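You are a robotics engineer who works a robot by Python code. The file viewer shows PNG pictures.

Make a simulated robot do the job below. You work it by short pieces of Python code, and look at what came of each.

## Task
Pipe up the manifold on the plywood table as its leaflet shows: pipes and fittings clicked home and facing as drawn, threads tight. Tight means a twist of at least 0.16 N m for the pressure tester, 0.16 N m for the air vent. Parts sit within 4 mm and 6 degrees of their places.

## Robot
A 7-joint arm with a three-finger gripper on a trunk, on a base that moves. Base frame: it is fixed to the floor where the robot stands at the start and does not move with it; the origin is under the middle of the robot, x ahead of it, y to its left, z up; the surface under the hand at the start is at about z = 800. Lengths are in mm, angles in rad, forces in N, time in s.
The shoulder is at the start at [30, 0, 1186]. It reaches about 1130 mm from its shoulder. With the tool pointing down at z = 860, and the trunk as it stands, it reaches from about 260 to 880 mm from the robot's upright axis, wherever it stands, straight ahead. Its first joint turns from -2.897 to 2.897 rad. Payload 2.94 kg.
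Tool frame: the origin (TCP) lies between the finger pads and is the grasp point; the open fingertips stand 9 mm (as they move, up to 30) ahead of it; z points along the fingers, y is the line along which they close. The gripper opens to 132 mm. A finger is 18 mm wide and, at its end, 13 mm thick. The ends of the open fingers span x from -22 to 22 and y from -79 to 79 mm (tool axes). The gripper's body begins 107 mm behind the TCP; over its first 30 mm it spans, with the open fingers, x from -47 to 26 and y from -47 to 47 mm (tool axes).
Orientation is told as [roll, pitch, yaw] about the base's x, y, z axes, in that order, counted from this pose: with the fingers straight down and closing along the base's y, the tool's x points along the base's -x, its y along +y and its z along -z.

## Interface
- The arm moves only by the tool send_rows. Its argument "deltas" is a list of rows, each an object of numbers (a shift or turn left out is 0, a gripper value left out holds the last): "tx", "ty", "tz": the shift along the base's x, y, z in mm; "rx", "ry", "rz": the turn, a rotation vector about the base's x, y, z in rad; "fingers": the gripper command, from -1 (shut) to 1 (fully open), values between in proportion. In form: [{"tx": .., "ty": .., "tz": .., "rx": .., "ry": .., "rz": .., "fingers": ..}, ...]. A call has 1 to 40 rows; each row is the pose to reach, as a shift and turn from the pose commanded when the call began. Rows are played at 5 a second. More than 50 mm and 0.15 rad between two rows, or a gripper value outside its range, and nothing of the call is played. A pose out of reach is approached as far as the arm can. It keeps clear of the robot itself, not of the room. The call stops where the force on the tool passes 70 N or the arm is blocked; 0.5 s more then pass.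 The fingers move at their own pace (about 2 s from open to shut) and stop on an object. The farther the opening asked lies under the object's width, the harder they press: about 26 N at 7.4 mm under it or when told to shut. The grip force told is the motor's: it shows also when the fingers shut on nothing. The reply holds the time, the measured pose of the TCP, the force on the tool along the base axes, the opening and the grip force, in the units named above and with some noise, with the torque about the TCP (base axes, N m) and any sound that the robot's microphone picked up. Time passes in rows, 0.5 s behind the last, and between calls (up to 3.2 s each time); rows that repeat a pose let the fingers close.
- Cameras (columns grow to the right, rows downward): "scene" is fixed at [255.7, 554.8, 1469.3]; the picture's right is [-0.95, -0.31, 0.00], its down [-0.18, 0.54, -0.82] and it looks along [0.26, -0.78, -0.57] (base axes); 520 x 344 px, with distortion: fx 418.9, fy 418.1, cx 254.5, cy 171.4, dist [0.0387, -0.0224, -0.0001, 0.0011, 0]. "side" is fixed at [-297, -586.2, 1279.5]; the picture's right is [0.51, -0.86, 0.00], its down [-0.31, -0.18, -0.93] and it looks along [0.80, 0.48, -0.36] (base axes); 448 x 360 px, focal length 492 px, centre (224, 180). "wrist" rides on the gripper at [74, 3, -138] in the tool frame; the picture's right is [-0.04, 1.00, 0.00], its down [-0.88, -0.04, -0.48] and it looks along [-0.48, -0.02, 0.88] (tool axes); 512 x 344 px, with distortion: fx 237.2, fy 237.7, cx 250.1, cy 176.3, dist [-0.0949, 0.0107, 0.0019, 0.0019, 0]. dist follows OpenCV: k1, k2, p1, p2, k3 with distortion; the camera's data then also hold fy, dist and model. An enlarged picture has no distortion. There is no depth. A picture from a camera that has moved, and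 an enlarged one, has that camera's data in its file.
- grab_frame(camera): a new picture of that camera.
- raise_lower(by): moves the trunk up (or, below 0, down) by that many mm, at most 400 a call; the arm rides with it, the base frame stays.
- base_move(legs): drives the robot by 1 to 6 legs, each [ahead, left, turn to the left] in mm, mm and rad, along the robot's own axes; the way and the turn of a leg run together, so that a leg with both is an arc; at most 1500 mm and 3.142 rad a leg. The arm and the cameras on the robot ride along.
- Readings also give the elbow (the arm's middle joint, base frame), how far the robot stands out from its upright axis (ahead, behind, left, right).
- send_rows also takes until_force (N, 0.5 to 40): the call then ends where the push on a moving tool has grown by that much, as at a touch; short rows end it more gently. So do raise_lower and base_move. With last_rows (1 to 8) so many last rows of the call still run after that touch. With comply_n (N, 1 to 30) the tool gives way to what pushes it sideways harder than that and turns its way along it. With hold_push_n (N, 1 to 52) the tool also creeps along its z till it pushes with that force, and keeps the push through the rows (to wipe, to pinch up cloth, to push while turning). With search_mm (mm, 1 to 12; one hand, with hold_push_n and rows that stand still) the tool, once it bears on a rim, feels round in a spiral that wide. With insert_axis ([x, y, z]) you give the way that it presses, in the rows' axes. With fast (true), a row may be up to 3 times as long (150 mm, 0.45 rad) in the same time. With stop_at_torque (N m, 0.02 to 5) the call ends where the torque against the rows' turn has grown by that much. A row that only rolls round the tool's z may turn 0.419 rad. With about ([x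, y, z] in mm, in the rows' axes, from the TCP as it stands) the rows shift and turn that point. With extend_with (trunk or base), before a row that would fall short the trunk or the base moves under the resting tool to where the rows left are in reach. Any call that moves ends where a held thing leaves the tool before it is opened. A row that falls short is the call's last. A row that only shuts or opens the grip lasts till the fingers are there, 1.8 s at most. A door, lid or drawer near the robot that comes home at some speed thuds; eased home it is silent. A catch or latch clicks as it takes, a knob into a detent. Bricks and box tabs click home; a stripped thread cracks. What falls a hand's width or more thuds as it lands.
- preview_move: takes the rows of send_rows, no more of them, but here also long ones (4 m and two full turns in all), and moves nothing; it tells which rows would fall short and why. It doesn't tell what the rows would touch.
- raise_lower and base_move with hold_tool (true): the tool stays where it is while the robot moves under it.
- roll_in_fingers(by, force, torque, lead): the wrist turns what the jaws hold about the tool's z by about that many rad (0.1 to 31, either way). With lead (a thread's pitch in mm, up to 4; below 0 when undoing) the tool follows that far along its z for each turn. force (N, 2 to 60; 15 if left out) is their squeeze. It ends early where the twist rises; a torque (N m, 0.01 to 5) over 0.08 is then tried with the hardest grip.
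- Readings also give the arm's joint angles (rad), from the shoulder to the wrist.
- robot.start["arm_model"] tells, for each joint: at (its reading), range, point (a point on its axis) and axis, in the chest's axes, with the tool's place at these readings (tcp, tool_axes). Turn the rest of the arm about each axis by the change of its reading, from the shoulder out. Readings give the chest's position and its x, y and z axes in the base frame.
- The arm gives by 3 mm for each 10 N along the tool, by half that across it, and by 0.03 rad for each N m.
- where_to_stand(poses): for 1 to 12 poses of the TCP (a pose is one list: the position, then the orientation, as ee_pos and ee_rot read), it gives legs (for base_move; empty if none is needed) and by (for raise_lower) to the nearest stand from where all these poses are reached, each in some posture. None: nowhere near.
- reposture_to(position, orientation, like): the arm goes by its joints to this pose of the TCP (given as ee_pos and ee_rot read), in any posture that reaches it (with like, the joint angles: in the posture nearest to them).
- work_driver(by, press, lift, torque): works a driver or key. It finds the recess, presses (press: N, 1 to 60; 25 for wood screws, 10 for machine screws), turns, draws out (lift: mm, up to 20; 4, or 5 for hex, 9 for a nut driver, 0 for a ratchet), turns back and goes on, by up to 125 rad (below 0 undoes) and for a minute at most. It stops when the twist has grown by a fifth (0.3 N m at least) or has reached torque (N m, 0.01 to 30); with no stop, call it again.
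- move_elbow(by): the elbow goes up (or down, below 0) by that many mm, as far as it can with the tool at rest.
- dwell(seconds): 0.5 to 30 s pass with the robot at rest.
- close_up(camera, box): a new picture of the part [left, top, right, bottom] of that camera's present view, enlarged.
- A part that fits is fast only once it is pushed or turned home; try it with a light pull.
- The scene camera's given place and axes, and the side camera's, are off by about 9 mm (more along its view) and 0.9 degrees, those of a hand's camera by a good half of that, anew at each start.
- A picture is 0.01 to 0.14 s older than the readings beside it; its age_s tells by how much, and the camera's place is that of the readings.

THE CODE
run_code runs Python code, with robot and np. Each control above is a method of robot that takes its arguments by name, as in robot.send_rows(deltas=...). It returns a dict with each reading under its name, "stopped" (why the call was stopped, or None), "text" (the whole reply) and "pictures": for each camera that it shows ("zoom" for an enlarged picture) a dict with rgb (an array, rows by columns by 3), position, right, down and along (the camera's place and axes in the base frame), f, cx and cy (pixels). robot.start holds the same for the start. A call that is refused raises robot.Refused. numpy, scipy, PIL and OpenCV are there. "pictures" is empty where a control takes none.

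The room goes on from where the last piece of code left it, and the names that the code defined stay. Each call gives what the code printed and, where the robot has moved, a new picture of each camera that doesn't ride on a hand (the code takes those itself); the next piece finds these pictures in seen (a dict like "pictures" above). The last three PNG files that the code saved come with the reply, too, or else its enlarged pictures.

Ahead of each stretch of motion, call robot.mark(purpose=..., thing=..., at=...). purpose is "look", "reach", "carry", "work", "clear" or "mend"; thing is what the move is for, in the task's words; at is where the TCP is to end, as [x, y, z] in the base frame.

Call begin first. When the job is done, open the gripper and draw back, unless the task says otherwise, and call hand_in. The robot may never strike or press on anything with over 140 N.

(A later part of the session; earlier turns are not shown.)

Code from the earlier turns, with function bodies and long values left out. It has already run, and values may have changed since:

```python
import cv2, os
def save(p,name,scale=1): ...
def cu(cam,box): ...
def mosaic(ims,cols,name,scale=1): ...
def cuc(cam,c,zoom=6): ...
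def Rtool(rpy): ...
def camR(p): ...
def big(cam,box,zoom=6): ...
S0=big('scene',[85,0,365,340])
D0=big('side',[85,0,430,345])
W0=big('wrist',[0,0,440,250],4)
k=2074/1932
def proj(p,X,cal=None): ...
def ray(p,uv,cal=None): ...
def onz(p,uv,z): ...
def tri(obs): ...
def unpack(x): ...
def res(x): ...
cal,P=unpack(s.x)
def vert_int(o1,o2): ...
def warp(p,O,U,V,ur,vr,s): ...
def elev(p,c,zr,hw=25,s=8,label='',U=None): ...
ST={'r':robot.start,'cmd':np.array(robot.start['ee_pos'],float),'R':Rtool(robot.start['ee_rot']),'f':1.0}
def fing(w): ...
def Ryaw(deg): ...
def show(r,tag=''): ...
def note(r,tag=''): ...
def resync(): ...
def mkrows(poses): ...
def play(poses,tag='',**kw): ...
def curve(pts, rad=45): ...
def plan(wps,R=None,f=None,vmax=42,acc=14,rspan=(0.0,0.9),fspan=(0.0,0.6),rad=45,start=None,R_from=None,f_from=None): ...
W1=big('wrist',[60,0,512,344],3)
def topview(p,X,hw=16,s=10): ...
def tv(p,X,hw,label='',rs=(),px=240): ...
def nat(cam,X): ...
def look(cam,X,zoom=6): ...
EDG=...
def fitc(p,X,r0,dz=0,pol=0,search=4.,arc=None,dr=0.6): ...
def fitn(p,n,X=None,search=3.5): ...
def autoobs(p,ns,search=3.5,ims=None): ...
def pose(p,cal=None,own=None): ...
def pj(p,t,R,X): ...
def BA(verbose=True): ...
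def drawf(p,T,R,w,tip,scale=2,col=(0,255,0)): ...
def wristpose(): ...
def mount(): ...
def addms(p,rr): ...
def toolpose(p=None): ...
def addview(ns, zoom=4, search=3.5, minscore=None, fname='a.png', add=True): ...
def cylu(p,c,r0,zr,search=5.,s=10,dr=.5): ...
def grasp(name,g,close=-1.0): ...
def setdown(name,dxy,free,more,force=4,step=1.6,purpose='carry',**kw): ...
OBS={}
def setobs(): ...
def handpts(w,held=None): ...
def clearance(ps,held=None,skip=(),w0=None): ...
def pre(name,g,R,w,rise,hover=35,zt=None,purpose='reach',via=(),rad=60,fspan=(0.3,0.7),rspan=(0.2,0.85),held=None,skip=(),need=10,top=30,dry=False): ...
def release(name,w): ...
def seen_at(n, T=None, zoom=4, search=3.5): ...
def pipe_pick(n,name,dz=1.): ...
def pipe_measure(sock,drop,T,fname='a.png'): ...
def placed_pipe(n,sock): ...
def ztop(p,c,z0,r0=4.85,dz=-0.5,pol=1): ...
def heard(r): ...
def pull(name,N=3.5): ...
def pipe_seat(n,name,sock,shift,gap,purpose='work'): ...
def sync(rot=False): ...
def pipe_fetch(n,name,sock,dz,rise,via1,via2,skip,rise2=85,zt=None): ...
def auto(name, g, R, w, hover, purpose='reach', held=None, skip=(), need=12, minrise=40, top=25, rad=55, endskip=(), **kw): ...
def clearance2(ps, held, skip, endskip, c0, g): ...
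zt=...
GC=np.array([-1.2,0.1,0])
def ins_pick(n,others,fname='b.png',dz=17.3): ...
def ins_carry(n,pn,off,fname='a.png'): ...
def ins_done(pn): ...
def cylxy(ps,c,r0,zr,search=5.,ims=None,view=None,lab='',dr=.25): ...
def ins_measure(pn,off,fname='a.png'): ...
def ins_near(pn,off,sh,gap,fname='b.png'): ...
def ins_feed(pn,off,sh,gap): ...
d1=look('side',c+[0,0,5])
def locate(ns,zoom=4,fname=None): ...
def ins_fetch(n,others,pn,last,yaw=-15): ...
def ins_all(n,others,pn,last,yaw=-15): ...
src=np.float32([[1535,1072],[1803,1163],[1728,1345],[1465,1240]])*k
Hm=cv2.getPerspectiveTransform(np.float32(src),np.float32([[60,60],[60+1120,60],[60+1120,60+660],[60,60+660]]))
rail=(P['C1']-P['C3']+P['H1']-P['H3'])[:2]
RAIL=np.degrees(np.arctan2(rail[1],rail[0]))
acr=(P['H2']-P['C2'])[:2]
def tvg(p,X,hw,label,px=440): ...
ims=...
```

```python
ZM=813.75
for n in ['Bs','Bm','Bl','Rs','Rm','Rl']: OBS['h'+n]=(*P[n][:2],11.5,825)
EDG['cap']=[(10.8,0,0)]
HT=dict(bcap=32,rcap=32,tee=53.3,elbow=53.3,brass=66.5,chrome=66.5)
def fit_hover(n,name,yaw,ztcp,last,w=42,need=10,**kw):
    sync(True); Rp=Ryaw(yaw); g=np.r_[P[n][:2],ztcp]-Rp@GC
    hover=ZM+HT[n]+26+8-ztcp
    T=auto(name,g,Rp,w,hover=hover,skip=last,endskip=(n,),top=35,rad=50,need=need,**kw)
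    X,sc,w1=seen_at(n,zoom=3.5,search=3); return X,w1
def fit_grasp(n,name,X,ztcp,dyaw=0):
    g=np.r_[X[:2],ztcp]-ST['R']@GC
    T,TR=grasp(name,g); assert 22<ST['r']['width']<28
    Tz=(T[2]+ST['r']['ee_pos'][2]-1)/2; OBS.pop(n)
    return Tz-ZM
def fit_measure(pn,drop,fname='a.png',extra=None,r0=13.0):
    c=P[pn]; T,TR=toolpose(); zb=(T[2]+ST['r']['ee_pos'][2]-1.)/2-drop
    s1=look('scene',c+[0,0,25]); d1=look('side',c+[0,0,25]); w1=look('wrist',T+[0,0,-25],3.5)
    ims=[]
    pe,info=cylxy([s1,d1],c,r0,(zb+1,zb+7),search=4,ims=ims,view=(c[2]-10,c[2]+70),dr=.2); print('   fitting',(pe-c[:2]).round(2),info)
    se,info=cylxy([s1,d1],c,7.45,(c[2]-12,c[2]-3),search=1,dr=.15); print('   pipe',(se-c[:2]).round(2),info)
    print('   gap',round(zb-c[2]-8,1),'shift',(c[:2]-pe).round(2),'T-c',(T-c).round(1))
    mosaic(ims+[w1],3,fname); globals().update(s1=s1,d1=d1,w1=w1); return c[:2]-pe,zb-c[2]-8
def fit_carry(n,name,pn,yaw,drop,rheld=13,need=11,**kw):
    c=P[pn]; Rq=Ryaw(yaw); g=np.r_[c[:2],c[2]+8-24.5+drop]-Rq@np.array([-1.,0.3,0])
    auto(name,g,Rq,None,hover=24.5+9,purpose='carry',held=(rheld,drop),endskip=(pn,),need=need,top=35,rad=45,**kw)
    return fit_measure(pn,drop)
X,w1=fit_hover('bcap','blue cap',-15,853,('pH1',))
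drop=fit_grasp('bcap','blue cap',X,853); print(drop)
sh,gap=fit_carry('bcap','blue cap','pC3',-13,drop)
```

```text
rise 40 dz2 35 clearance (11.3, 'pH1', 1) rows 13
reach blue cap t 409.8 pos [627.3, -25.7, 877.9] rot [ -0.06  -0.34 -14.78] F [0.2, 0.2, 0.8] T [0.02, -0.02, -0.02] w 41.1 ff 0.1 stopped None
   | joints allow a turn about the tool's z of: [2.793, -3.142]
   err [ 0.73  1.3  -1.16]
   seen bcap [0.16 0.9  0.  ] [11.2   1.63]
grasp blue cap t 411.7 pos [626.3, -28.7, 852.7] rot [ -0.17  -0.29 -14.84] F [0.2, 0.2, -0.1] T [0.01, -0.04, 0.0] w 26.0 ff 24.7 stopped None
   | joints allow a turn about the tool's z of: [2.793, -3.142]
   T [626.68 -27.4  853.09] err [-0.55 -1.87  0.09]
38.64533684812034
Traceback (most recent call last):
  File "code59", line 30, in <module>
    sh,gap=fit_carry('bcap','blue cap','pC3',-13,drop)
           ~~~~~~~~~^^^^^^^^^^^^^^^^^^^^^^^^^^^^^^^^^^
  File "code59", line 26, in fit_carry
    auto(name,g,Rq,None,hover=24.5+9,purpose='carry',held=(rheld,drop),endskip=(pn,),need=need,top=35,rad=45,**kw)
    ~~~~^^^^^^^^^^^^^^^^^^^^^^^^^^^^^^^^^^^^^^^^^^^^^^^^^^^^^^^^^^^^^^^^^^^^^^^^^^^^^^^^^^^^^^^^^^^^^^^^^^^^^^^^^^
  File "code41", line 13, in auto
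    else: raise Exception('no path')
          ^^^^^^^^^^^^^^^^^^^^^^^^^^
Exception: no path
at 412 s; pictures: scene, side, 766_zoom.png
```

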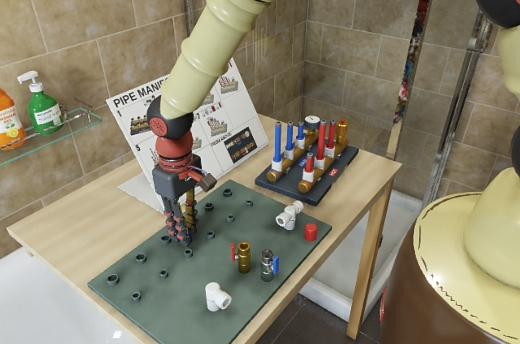

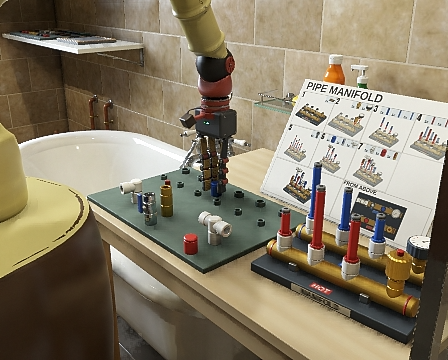

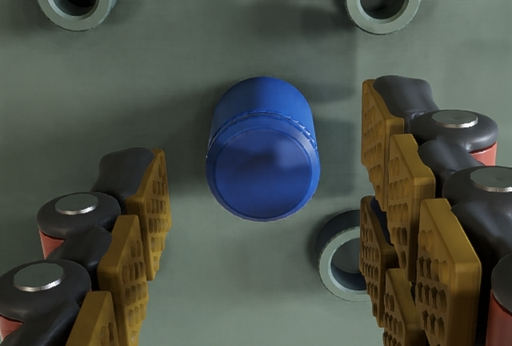

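```python
sh,gap=fit_carry('bcap','blue cap','pC3',-13,drop,skip=('I4','hBl','I3','hRs'))
```

```text
rise 85 dz2 110 clearance (12.4, 'pC1', 10) rows 18
carry blue cap t 416.4 pos [474.7, -443.4, 971.9] rot [  0.17   0.   -12.83] F [0.3, 0.5, -0.6] T [-0.02, 0.02, 0.0] w 26.0 ff 26.0 stopped None
   | joints allow a turn about the tool's z of: [3.491, -2.443]
   err [-1.39 -2.68 -1.09]
   fitting [-3.4  -2.94] [('scene', 3.95, 13.2, 0.47), ('side', 2.25, 12.95, 0.67)]
   pipe [0.2  0.24] [('scene', -0.25, 7.4, 0.74), ('side', -0.2, 7.35, 0.93)]
   gap 8.2 shift [3.4  2.94] T-c [-2.4 -2.8 54.6]
at 416 s; pictures: scene, side, a.png
```

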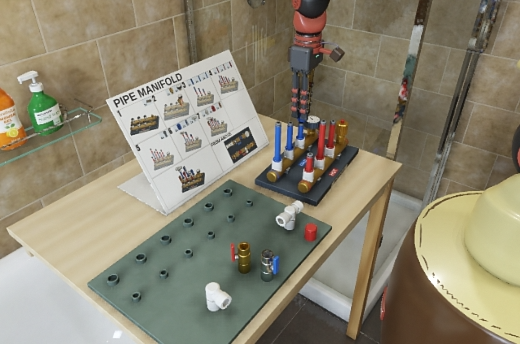

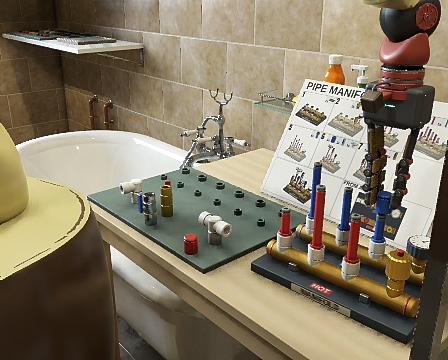

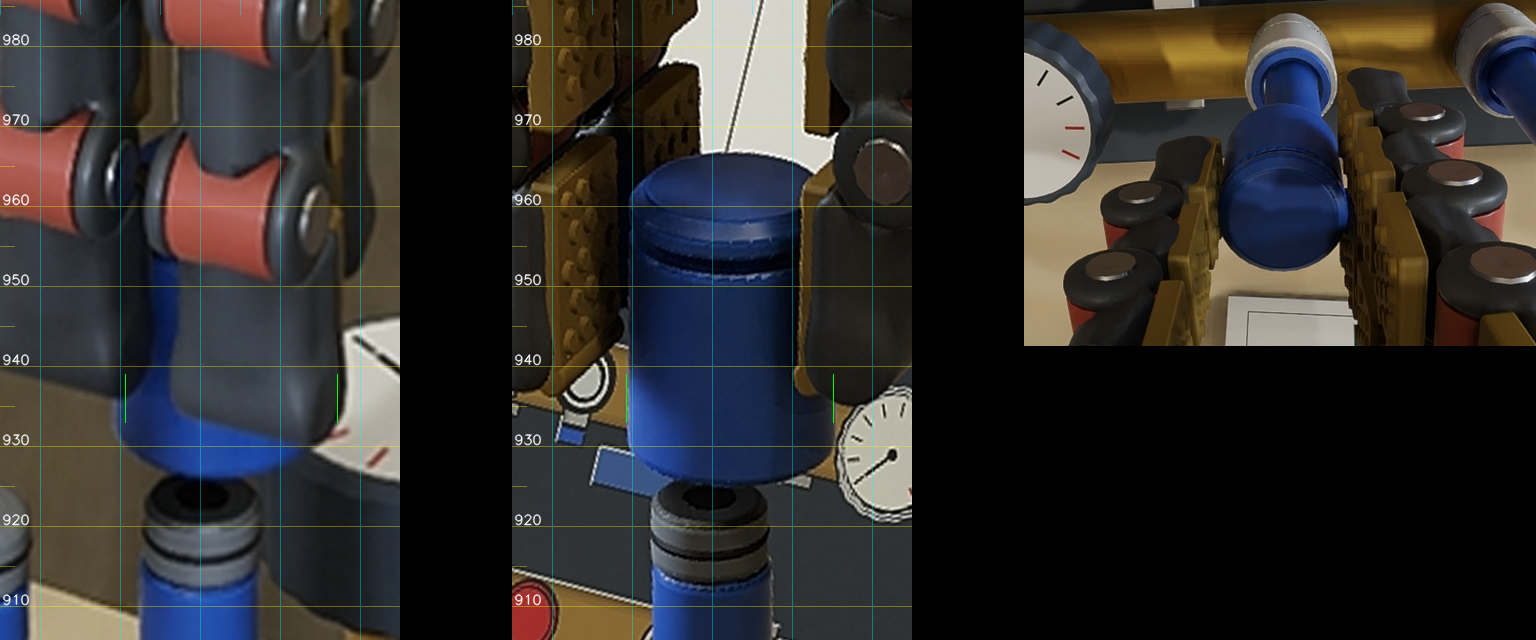

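```python
def fit_push(name,pn,sh,gap,drop,force=21):
    T=setdown(name,sh,max(gap-1,4),40,force=force,step=2.5,purpose='work'); h=heard(ST['r'])
    zb=(T[2]+ST['r']['ee_pos'][2]-1.)/2-drop; print('   depth over the insert top',round(P[pn][2]+8-zb,1),h)
    c=P[pn]; s1=look('scene',c+[0,0,10]); d1=look('side',c+[0,0,10]); w1=look('wrist',T+[0,0,-25],3.5)
    mosaic([elev(q,c,(c[2]-30,c[2]+50),25,8) for q in (s1,d1)]+[w1],3,'a.png'); globals().update(s1=s1,d1=d1,w1=w1); return h
h=fit_push('blue cap','pC3',(1.6,2.0),8,drop)
```

```text
blue cap down t 420.6 pos [475.5, -441.1, 936.8] rot [  0.29   0.   -12.83] F [-2.2, -0.6, -1.2] T [-0.02, 0.01, 0.03] w 26.0 ff 25.6 stopped stopped in row 18: the force on the tool changed by as much as was asked; the commanded pose now lies on the row's line, as far along as the tool got
   | joints allow a turn about the tool's z of: [3.491, -2.443]
   | heard: snap
   | stopped in row 18: the force on the tool changed by as much as was asked; the commanded pose now lies on the row's line, as far along as the tool got
   T [ 477.31 -442.43  936.06] moved [  2.46   2.24 -34.31]
   depth over the insert top 26.5 ['snap']
at 421 s; pictures: scene, side, a.png
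```

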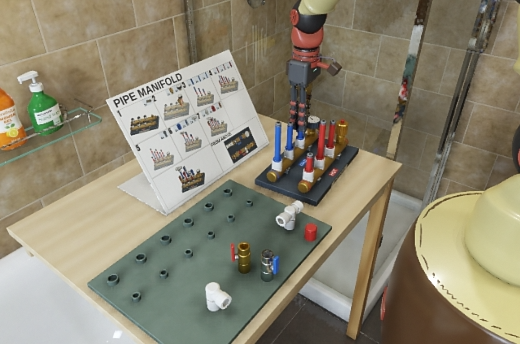

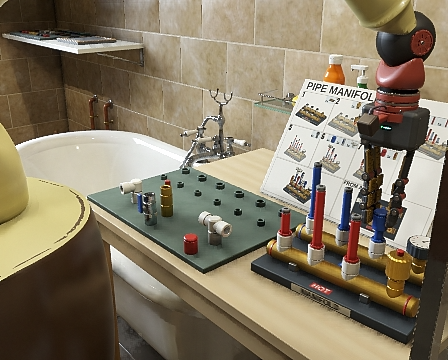

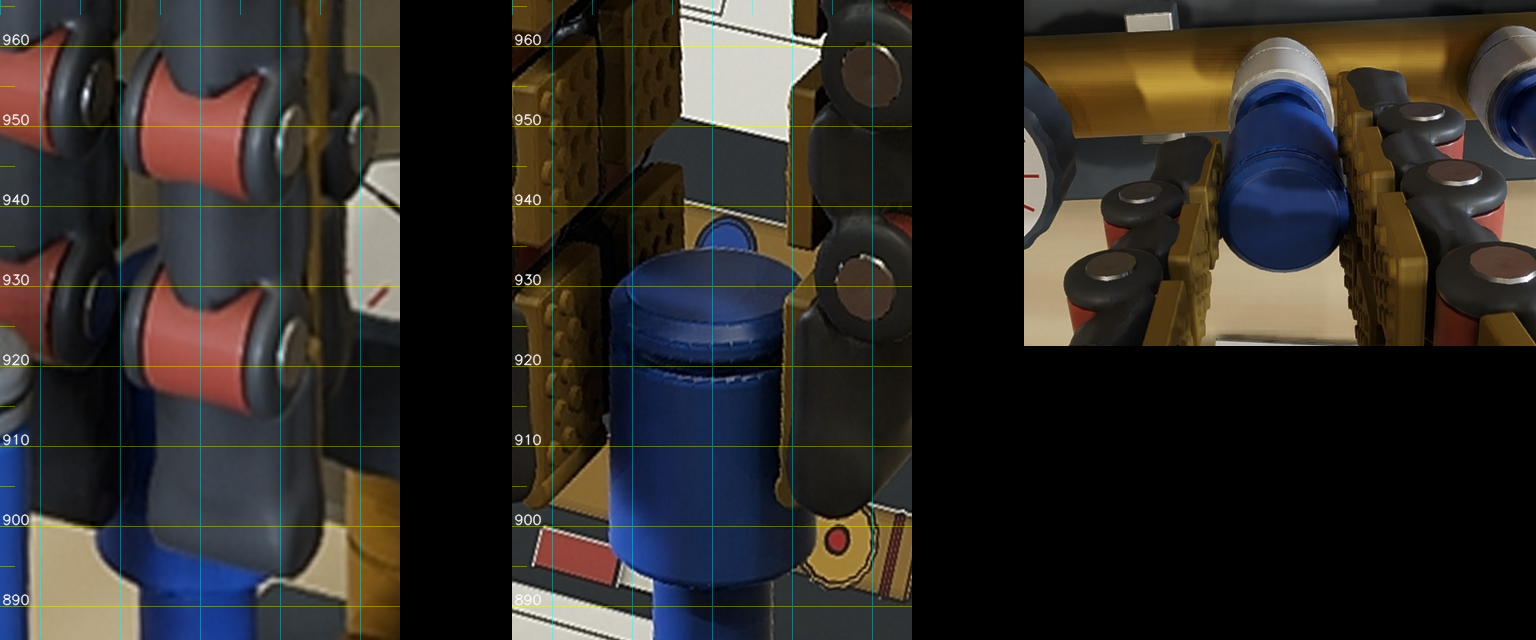

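```python
def fit_done(n,name,pn,w=40):
    r=pull(name); assert r['stopped'] and not heard(r)
    r=release(name,w); assert not heard(r)
    c=P[pn]; zt=c[2]+8-26+HT[n]; OBS[pn]=(*c[:2],13,zt)
    d1=look('side',np.r_[c[:2],zt-20]); s1=look('scene',np.r_[c[:2],zt-20])
    mosaic([elev(q,c,(zt-HT[n]-15,zt+12),40,7) for q in (s1,d1)],2,'c.png'); print('   top expected',round(zt,1))
def dirv(a): return np.array([np.cos(np.radians(a)),np.sin(np.radians(a))])
ANG=dict(chrome=155.5,brass=28.,elbow=154.,tee=70.4)
for n in ('chrome','brass'):
    OBS[n]=(*P[n][:2],13,881); OBS[n+'L']=(*(P[n][:2]+21*dirv(ANG[n])),7,883)
OBS['elbow']=(*P['elbow'][:2],13,868); OBS['elbowL']=(*(P['elbow'][:2]+25*dirv(154)),16,866)
OBS['tee']=(*P['tee'][:2],13,868); OBS['teeL']=(*(P['tee'][:2]+25*dirv(70.4)),16,866); OBS['teeM']=(*(P['tee'][:2]-25*dirv(70.4)),16,866)
def fit_hover(n,name,yaw,ztcp,last,w=42,need=10,**kw):
    sync(True); Rp=Ryaw(yaw); g=np.r_[P[n][:2],ztcp]-Rp@GC
    hover=ZM+HT[n]+26+9-ztcp
    T=auto(name,g,Rp,w,hover=hover,skip=last,endskip=(n,n+'L',n+'M'),top=35,rad=50,need=need,**kw)
    X,sc,w1=seen_at(n,zoom=3.5,search=3); return X,w1
fit_done('bcap','blue cap','pC3')
EDG['valve']=[(11.6,0,0)]
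X,w1=fit_hover('chrome','blue-levered valve',-24.5,862,('pC3',),need=9)
im=tv(w1,np.r_[X[:2],880.3],33,'chrome',[12,8],px=660)
for a in (150.5,155.5,160.5):
    d=dirv(a); cv2.line(im,(330,330),(int(330-d[1]*320),int(330-d[0]*320)),(0,255,255),1,cv2.LINE_AA)
mosaic([im,w1],2,'a.png')
```

```text
pull blue cap t 421.8 pos [475.4, -441.1, 936.8] rot [  0.29  -0.11 -12.83] F [0.2, 0.9, -1.0] T [0.06, -0.06, 0.04] w 26.0 ff 26.1 stopped stopped in row 3: the force on the tool changed by as much as was asked; the commanded pose now lies on the row's line, as far along as the tool got
   | joints allow a turn about the tool's z of: [3.491, -2.443]
   | stopped in row 3: the force on the tool changed by as much as was asked; the commanded pose now lies on the row's line, as far along as the tool got
   F0 0 rose [-0.1  0.   0. ]
release blue cap t 422.9 pos [477.2, -441.0, 937.7] rot [  0.23   0.   -12.83] F [-0.2, 0.3, 0.6] T [0.0, 0.01, -0.01] w 40.4 ff 0.1 stopped None
   | mean force: [-0.07, -0.29, -0.57]
   | joints allow a turn about the tool's z of: [3.491, -2.443]
   top expected 929.8
   rise 115 dz2 35 clearance (15.1, 'pC1', 6) rows 17
reach blue-levered valve t 427.3 pos [423.0, 12.7, 915.3] rot [ -0.11  -0.46 -24.35] F [0.2, -0.3, 0.5] T [0.02, -0.01, -0.03] w 41.1 ff 0.0 stopped None
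   | joints allow a turn about the tool's z of: [2.443, -3.491]
   err [-1.53  0.27 -0.96]
   seen chrome [0.94 0.5  0.  ] [12.    2.09]
at 427 s; pictures: scene, side, c.png, a.png
```

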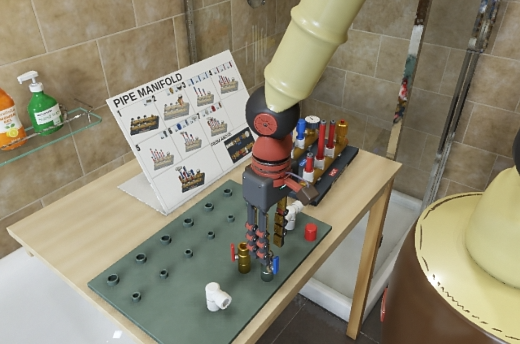

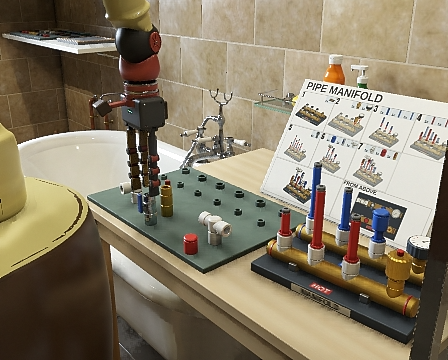

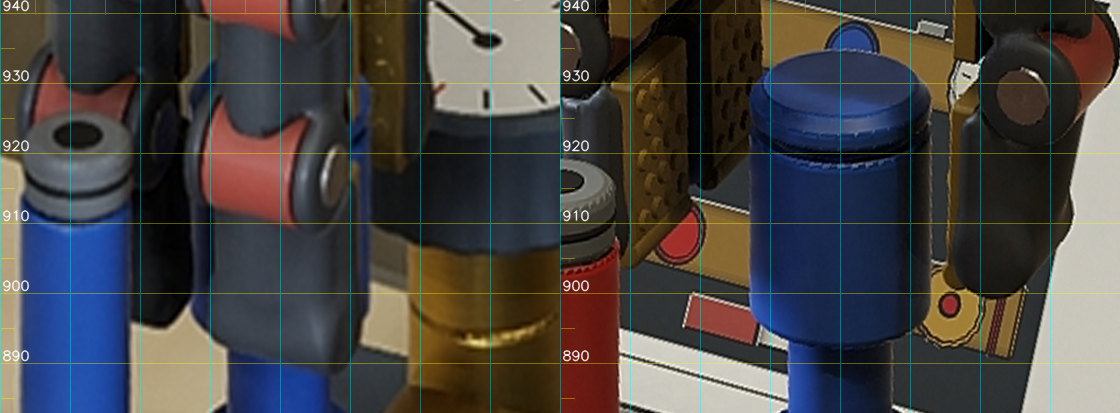

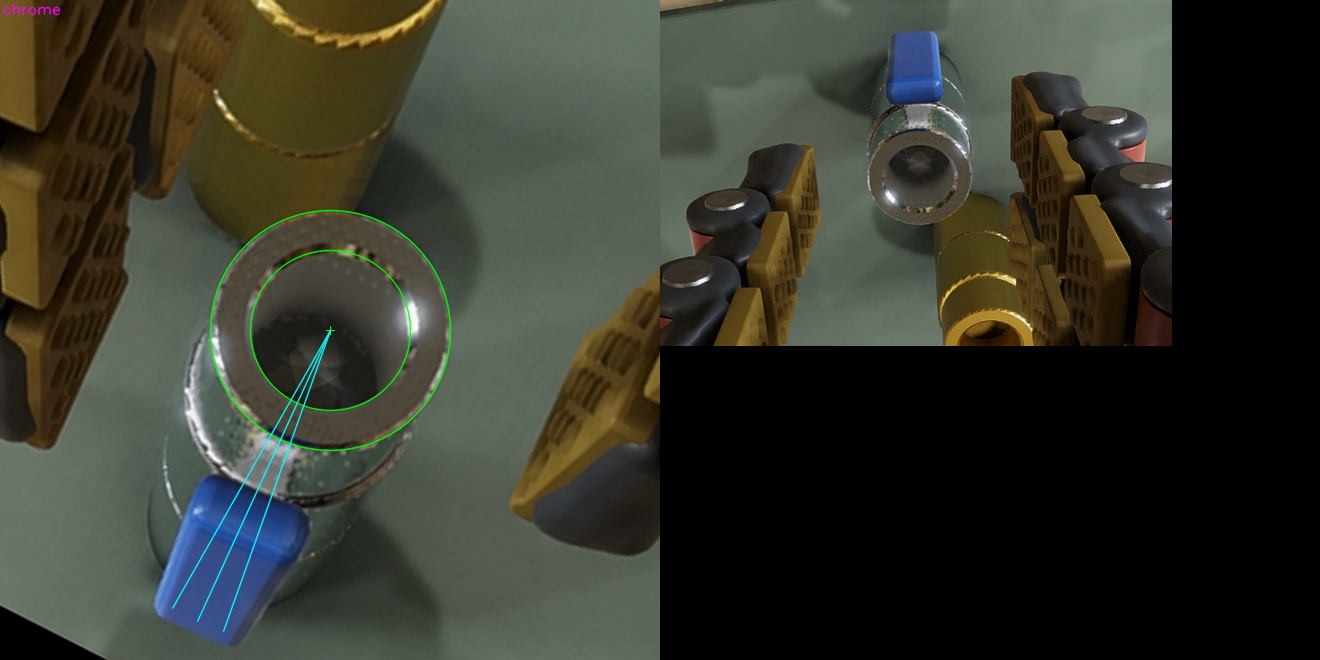

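```python
FRONT=167.35
def lever(p,X,col,a0,fname=None):
    q=fitc(p,X,11.9,0,0,3.5); C=q[0]; s=10; hw=33
    im=warp(p,C,[0,-1,0],[1,0,0],(-hw,hw),(-hw,hw),s).astype(float); R_,G_,B_=im[...,0],im[...,1],im[...,2]
    m=((B_>1.5*R_)&(B_>1.25*G_)) if col=='b' else ((R_>1.9*G_)&(R_>1.9*B_))
    v,u=np.nonzero(m); x=hw-v/s; y=u/s*-1+hw; d=dirv(a0); rad=x*d[0]+y*d[1]; lat=-x*d[1]+y*d[0]
    k_=(rad>19.5)&(rad<22.5)&(np.abs(lat)<13); lo,hi=np.percentile(lat[k_],[3,97]); a=a0+np.degrees(np.arctan2((lo+hi)/2,21))
    if fname:
        im=tv(p,C,33,'%.1f'%a,[11.9],px=660); d=dirv(a); cv2.line(im,(330,330),(int(330-d[1]*320),int(330-d[0]*320)),(0,255,255),1,cv2.LINE_AA); save(im,fname)
    print('   lever',round(a,1),'width',round(hi-lo,1),'centre',C.round(1),np.round(q[1:],2)); return a,C
lever(w1,np.r_[X[:2],880.3],'b',155.5)
drop=fit_grasp('chrome','blue-levered valve',X,862); OBS.pop('chromeL'); print(drop)
T,TR=toolpose(); w1=look('wrist',np.r_[T[:2]+8*dirv(157),880.3],2.5)
a,C=lever(w1,np.r_[P['chrome'][:2],880.3],'b',157,'b.png'); yaw=np.degrees(ST['r']['ee_rot'][2])+FRONT-a; print('place yaw',yaw,'top in tool',((C-T)@TR).round(2)); offv=(C-T)@TR
assert -18<yaw<-8
ST['R']=Rtool(ST['r']['ee_rot'])
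sh,gap=fit_carry('chrome','blue-levered valve','pC2',yaw,drop,rheld=14,skip=('brass','brassL'))
T,TR=toolpose(); w2=look('wrist',T+TR@(offv+[8,0,0]),2.5); lever(w2,T+TR@offv,'b',FRONT,'c.png')
```

```text
lever 156.5 width 11.5 centre [427.5  12.5 880.3] [12.    2.09]
grasp blue-levered valve t 429.8 pos [425.6, 12.5, 863.3] rot [ -0.4   -0.23 -24.24] F [-0.6, 0.1, 0.2] T [-0.02, -0.03, 0.01] w 25.6 ff 25.7 stopped None
   | joints allow a turn about the tool's z of: [2.443, -3.491]
   T [426.7   13.2  861.46] err [ 0.37  0.29 -0.54]
48.131619044739864
   lever 157.0 width 11.6 centre [427.2  13.5 880.3] [12.    1.82]
place yaw -13.889505946814523 top in tool [ -0.43   0.41 -18.84]
   rise 70 dz2 65 clearance (15.4, 'brass', 2) rows 16
carry blue-levered valve t 434.0 pos [489.8, -379.3, 1012.3] rot [  0.34  -0.11 -14.09] F [-0.8, 0.3, -0.5] T [-0.03, 0.03, -0.02] w 25.6 ff 26.4 stopped None
   | joints allow a turn about the tool's z of: [3.316, -2.443]
   err [ 0.81  1.56 -0.57]
   fitting [-0.73  0.22] [('scene', 0.65, 13.05, 0.8), ('side', -0.4, 13.0, 0.73)]
   pipe [-0.01  0.05] [('scene', 0.0, 7.35, 1.11), ('side', -0.05, 7.4, 1.46)]
   gap 8.9 shift [ 0.73 -0.22] T-c [-0.2  1.5 64.6]
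   lever 167.3 width 11.6 centre [ 492.  -377.  1029.3] [12.06  2.29]
at 434 s; pictures: scene, side, b.png, a.png, c.png
```

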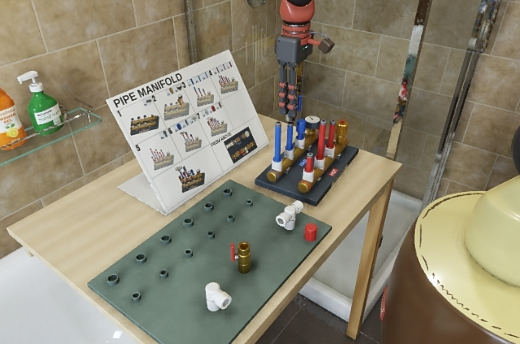

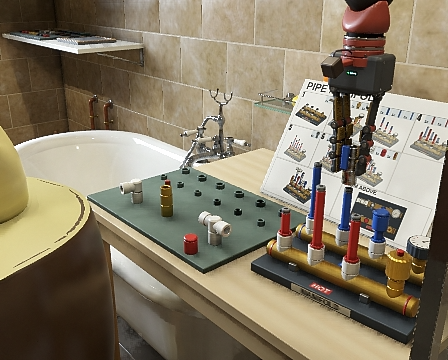

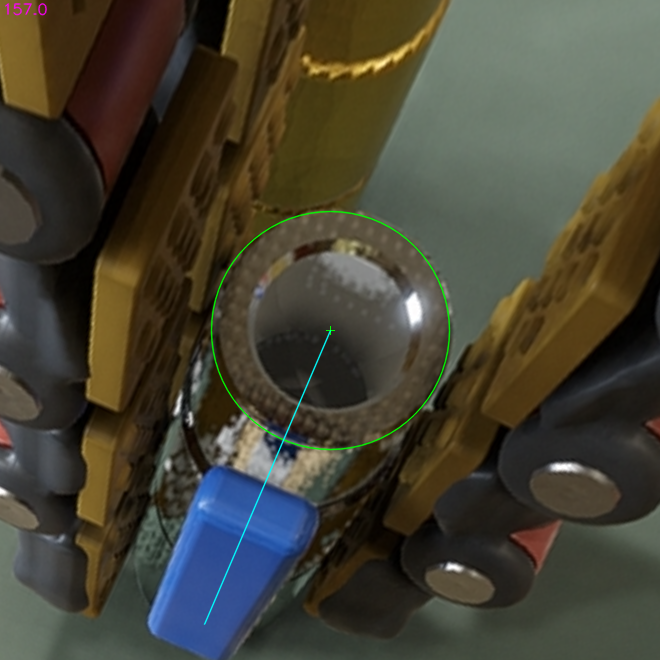

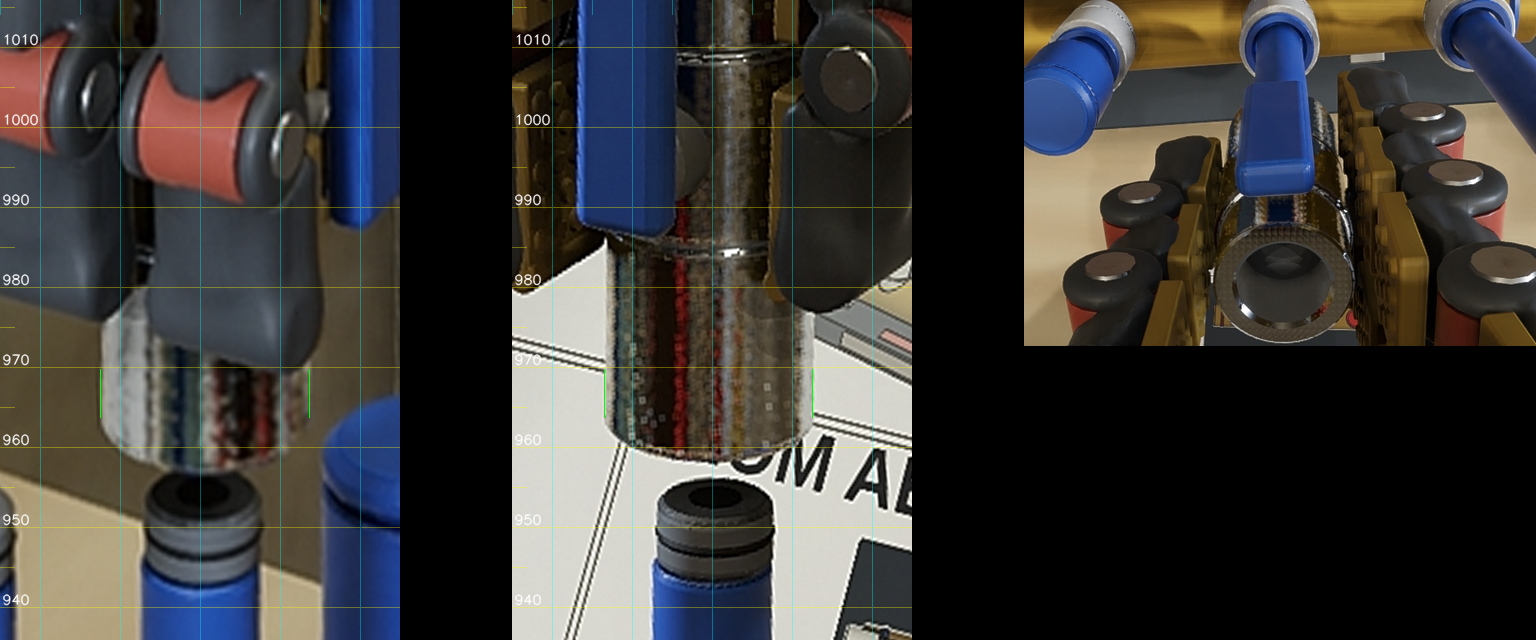

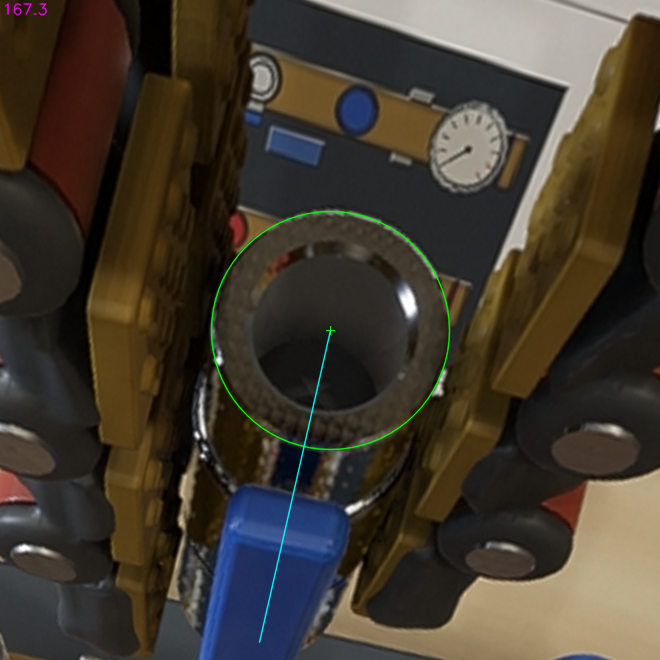

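```python
h=fit_push('blue-levered valve','pC2',(0.6,-0.1),9,drop)
assert h==['snap']
fit_done('chrome','blue-levered valve','pC2')
zt=P['pC2'][2]+8-26+66.5; Xc=np.r_[P['pC2'][:2],zt]
w2=look('wrist',Xc+np.r_[8*dirv(FRONT),0],2.5); lever(w2,Xc,'b',FRONT,'b.png')
OBS['pC2L']=(*(Xc[:2]+21*dirv(FRONT)),7,zt+3)
```

```text
blue-levered valve down t 438.0 pos [491.1, -378.7, 972.4] rot [  0.23  -0.23 -14.21] F [-3.0, 2.4, 16.4] T [0.05, 0.1, 0.0] w 25.1 ff 26.0 stopped None
   | joints allow a turn about the tool's z of: [3.316, -2.443]
   | heard: snap
   T [ 491.31 -379.45  971.  ] moved [  0.06  -2.42 -39.41]
   depth over the insert top 30.8 ['snap']
pull blue-levered valve t 441.3 pos [491.6, -379.0, 971.6] rot [  0.34  -0.23 -14.21] F [3.3, -1.7, -8.5] T [-0.12, -0.14, -0.06] w 25.1 ff 25.7 stopped None
   | joints allow a turn about the tool's z of: [3.316, -2.443]
   F0 16.4 rose [ 0.5 -0.3 -0.8]
Traceback (most recent call last):
  File "code64", line 4, in <module>
    fit_done('chrome','blue-levered valve','pC2')
    ~~~~~~~~^^^^^^^^^^^^^^^^^^^^^^^^^^^^^^^^^^^^^
  File "code62", line 3, in fit_done
    r=pull(name); assert r['stopped'] and not heard(r)
                         ^^^^^^^^^^^^^^^^^^^^^^^^^^^^^
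AssertionError
at 441 s; pictures: scene, side, a.png
```

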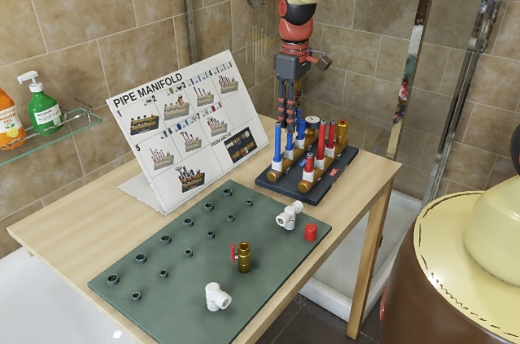

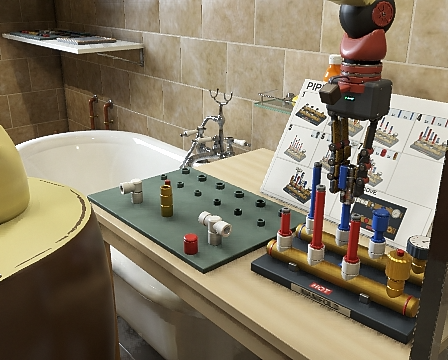

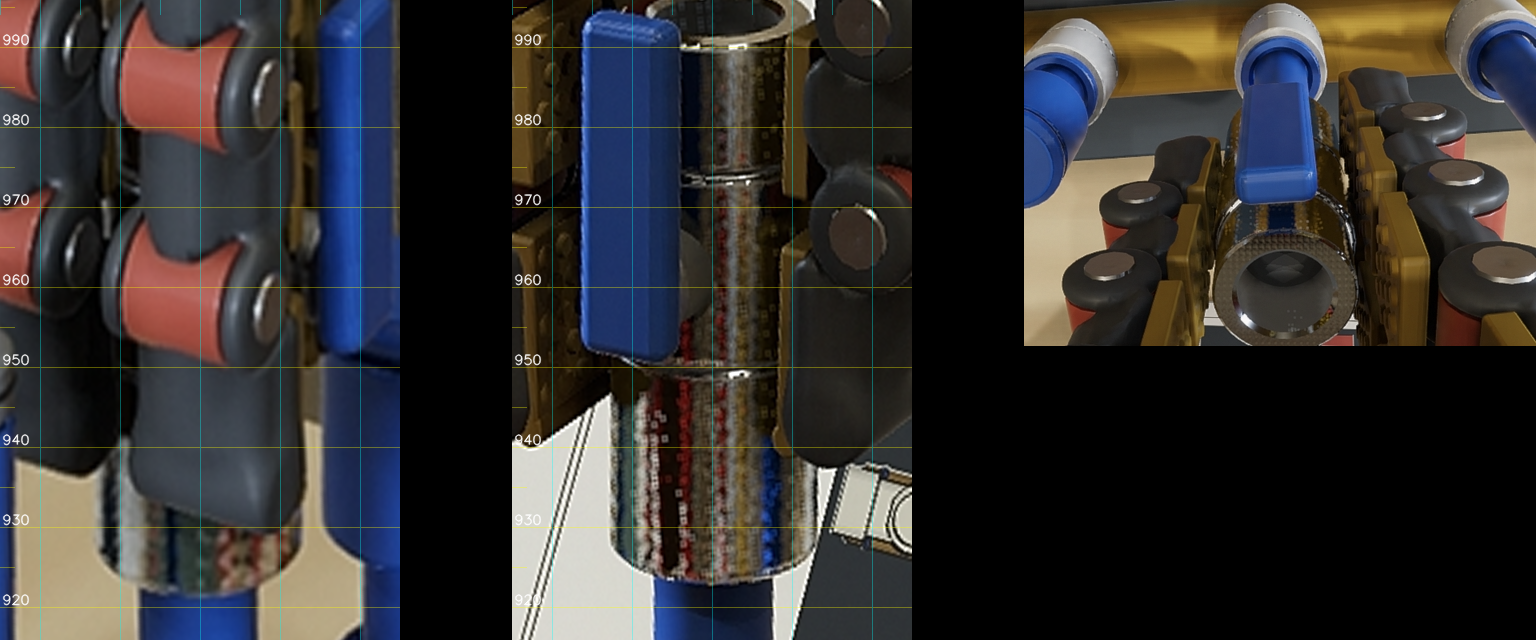

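```python
c0=ST['cmd'].copy(); robot.mark(purpose='clear',thing='blue-levered valve',at=(c0+[0,0,50]).tolist())
r=play([(c0+[-.4,.2,-3.2],ST['R'],None)],'ease off')
r=release('blue-levered valve',40)
pn='pC2'; c=P[pn]; zt=c[2]+8-26+66.5; OBS[pn]=(*c[:2],13,zt); Xc=np.r_[c[:2],zt]
d2=look('side',np.r_[c[:2],zt-40]); s2=look('scene',np.r_[c[:2],zt-40])
mosaic([elev(q,c,(915,1005),30,9) for q in (d1,d2,s2)],3,'c.png'); print('   top expected',round(zt,1))
w2=look('wrist',Xc+np.r_[8*dirv(FRONT),0],2.5); lever(w2,Xc,'b',FRONT,'b.png')
OBS['pC2L']=(*(Xc[:2]+21*dirv(FRONT)),7,zt+3)
```

```text
ease off t 441.7 pos [491.5, -378.8, 971.6] rot [  0.17  -0.23 -14.27] F [3.2, -3.1, -5.8] T [-0.14, -0.1, -0.01] w 25.1 ff 25.8 stopped None
   | joints allow a turn about the tool's z of: [3.316, -2.443]
release blue-levered valve t 443.4 pos [490.8, -379.7, 973.1] rot [  0.29  -0.11 -14.27] F [0.2, -0.5, 0.5] T [-0.02, -0.01, -0.01] w 39.4 ff 0.1 stopped None
   | mean force: [0.94, 0.39, -0.05]
   | joints allow a turn about the tool's z of: [3.316, -2.443]
   top expected 994.4
   lever 166.6 width 11.9 centre [ 491.4 -378.2  994.4] [11.96  2.58]
at 443 s; pictures: scene, side, c.png, b.png
```

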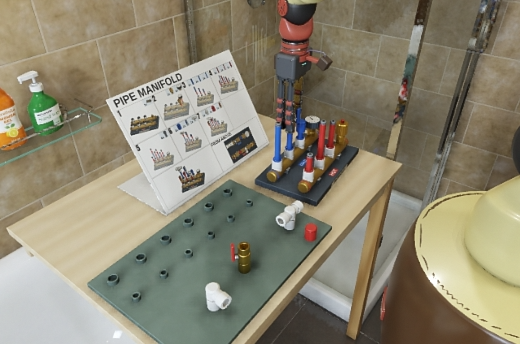

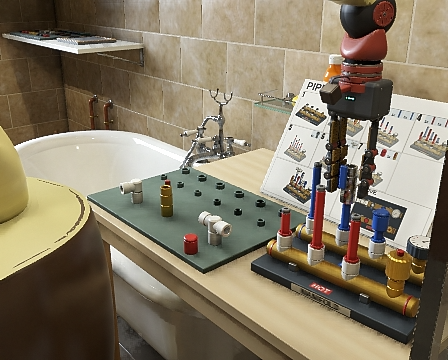

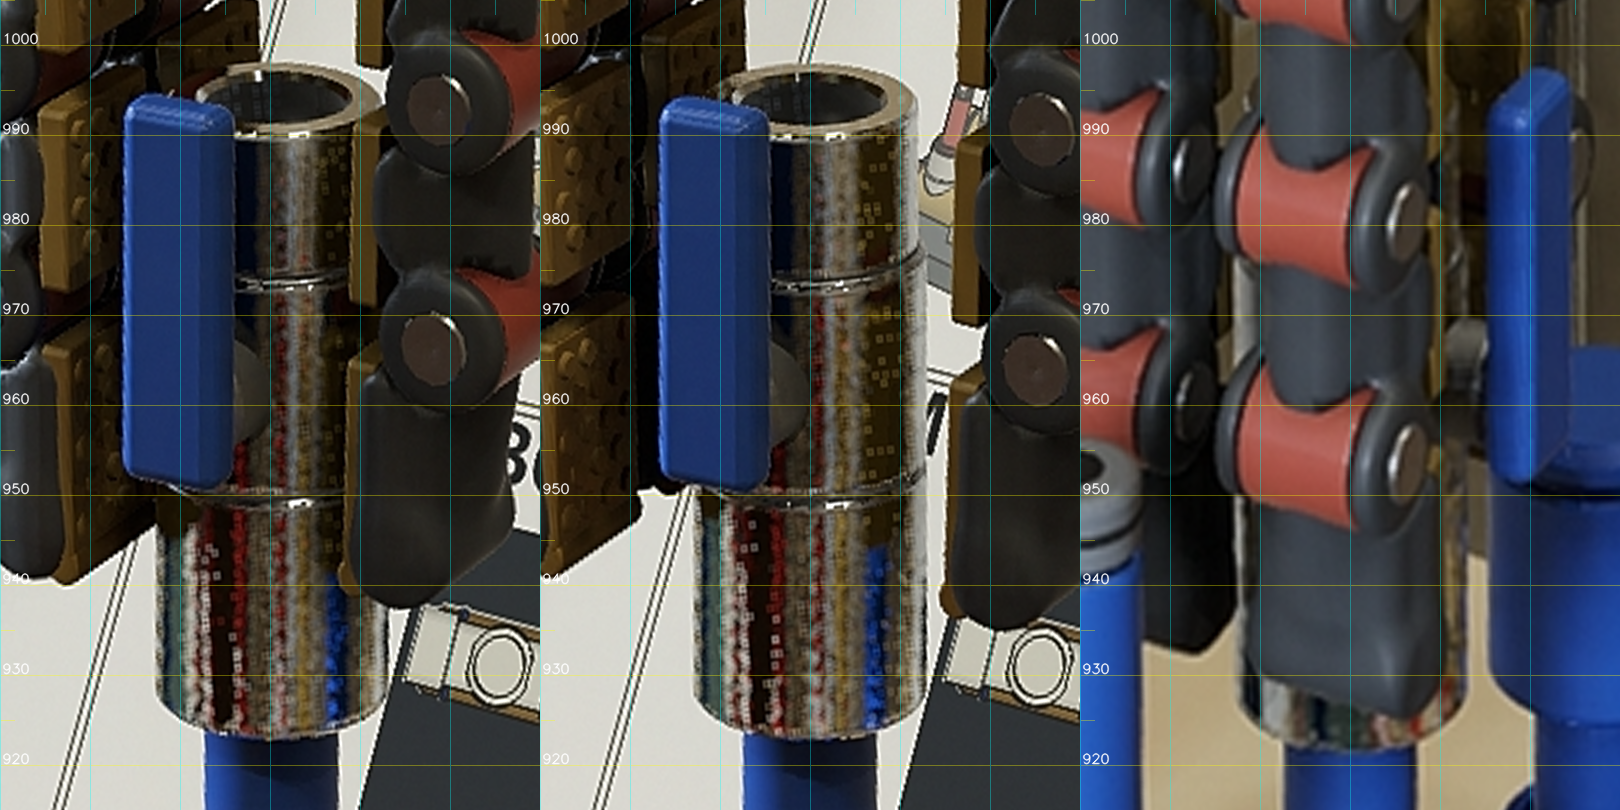

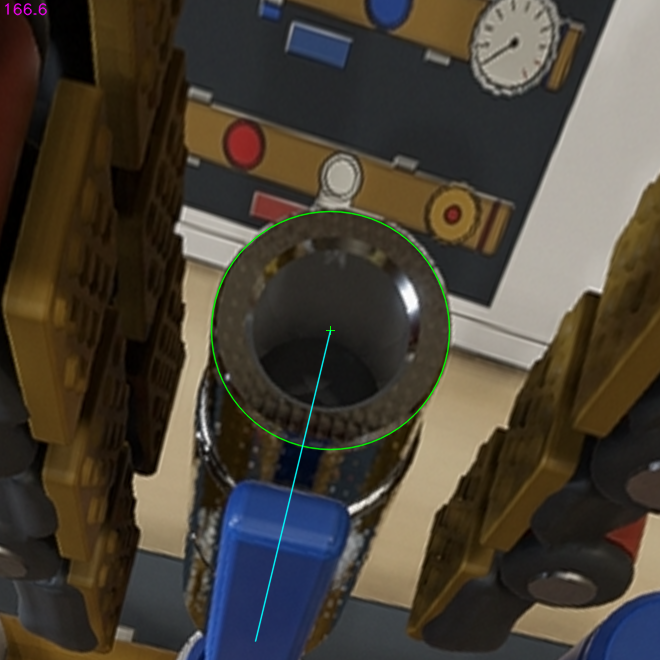

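```python
_pull=pull
def pull(name,N=3.5):
    F0=ST['r']['force'][2]
    if not ST['r']['stopped'] and F0>6:
        c=ST['cmd'].copy(); play([(c+[0,0,0.25*F0],ST['R'],None),(c+[0,0,0.38*F0],ST['R'],None),(c+[0,0,0.38*F0],ST['R'],None)],'unload')
    return _pull(name,N)
EDG['top']=[(9.5,0,0)]
X,w1=fit_hover('tee','tee',-109.6,862,('pC2','pC2L'),need=9,rspan=(0.3,0.9))
def armview(p,C,a0,fname,both=True,label=''):
    # top view turned so that the wanted direction a0 points up, with guide lines
    d=np.r_[dirv(a0),0]; u=np.array([d[1],-d[0],0]); s=9; im=warp(p,C,u,d,(-24,24),(-44,44),s).copy(); raw=im.copy()
    for e in (-13,0,13): cv2.line(im,(int((e+24)*s),0),(int((e+24)*s),im.shape[0]),(0,255,255),1)
    for e in (-36,-20,0,20,36): cv2.line(im,(0,int((44-e)*s)),(im.shape[1],int((44-e)*s)),(255,255,0),1)
    cv2.putText(im,label,(2,14),0,.5,(255,0,255),1,cv2.LINE_AA); return cv2.addWeighted(im,.6,raw,.4,0)
w2=look('wrist',np.r_[X[:2],852],2.5)
mosaic([armview(w2,np.r_[X[:2],852],70.4,None),armview(W0,np.r_[P['tee'][:2],852],70.4,None),w2],3,'a.png')
```

```text
rise 85 dz2 35 clearance (11.0, 'pC2', 4) rows 24
reach tee t 449.2 pos [424.6, -146.4, 903.0] rot [  -0.17   -0.06 -109.38] F [-0.2, 0.2, 0.4] T [-0.01, -0.02, -0.01] w 40.7 ff 0.1 stopped None
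   | joints allow a turn about the tool's z of: [1.396, -4.538]
   err [1.86 0.33 0.47]
   seen tee [ 1.16 -0.26  0.  ] [9.5  1.17]
at 449 s; pictures: scene, side, a.png
```

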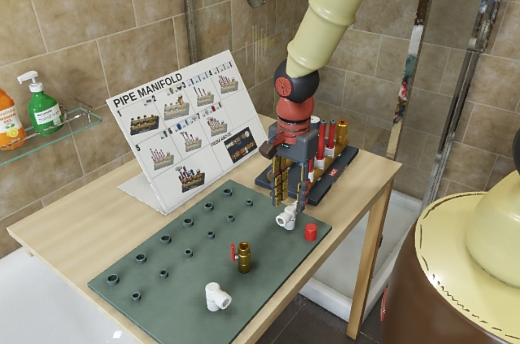

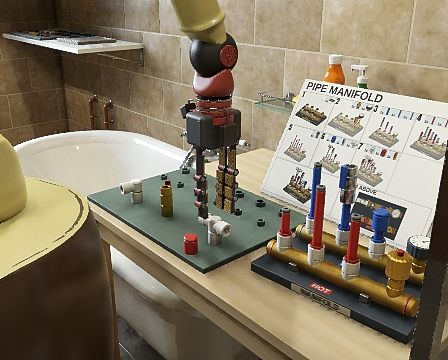

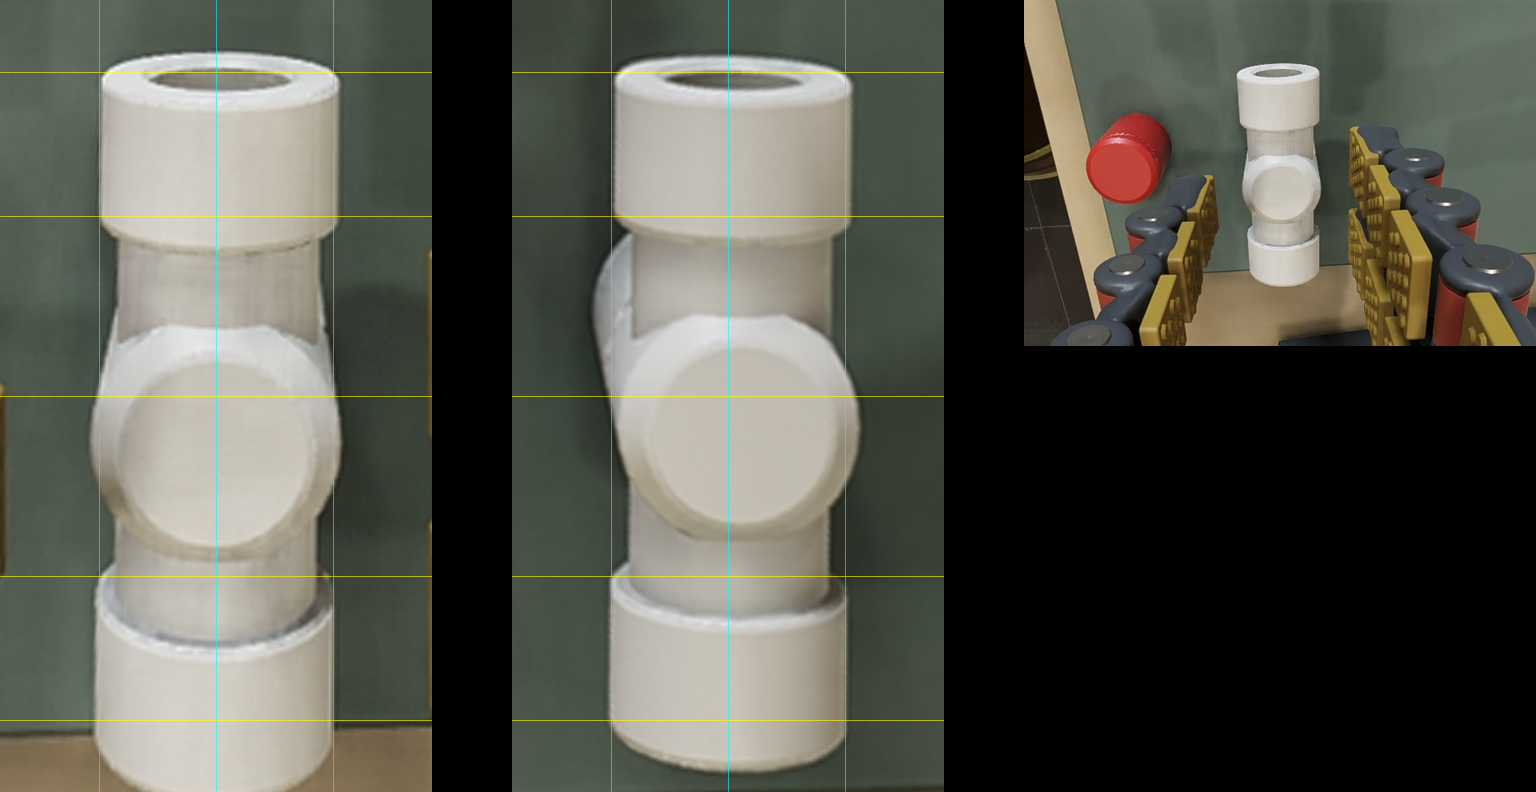

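```python
drop=fit_grasp('tee','tee',X,862); OBS.pop('teeL'); OBS.pop('teeM'); print(drop)
ST['R']=Rtool(ST['r']['ee_rot'])
sh,gap=fit_carry('tee','tee','pC1',RAIL-180+0.3,drop,rheld=20,skip=('rcap',))
T,TR=toolpose(); zc=T[2]-drop+38.3; w2=look('wrist',np.r_[T[:2],zc],2.2)
q=fitc(w2,np.r_[T[:2],zc+15],9.5,0,0,3.5); print(q)
mosaic([armview(w2,np.r_[q[0][:2],zc],RAIL,None),w2],2,'b.png')
```

```text
grasp tee t 451.5 pos [424.6, -147.1, 861.5] rot [  -0.29   -0.17 -109.38] F [0.5, 0.0, 0.0] T [0.02, 0.01, 0.02] w 25.2 ff 25.9 stopped None
   | joints allow a turn about the tool's z of: [1.396, -4.538]
   T [ 425.   -146.88  861.26] err [-1.38 -0.25 -0.74]
47.13042433653152
   rise 40 dz2 35 clearance (19.0, 'pC1', 7) rows 10
carry tee t 454.0 pos [503.3, -312.8, 1040.5] rot [   0.23    0.17 -102.27] F [0.6, 0.6, -1.3] T [0.02, 0.01, -0.01] w 25.2 ff 26.3 stopped None
   | joints allow a turn about the tool's z of: [1.745, -4.189]
   err [-1.89  0.53 -0.54]
   fitting [-1.84  1.17] [('scene', 1.45, 13.15, 0.98), ('side', -1.7, 13.0, 0.67)]
   pipe [-0.08 -0.08] [('scene', 0.1, 7.35, 1.03), ('side', 0.05, 7.4, 1.35)]
   gap 8.5 shift [ 1.84 -1.17] T-c [-2.   1.6 63.6]
(array([ 504.065, -312.656, 1045.58 ]), np.float64(9.739999999999998), np.float64(1.4224236022094652))
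at 454 s; pictures: scene, side, a.png, b.png
```

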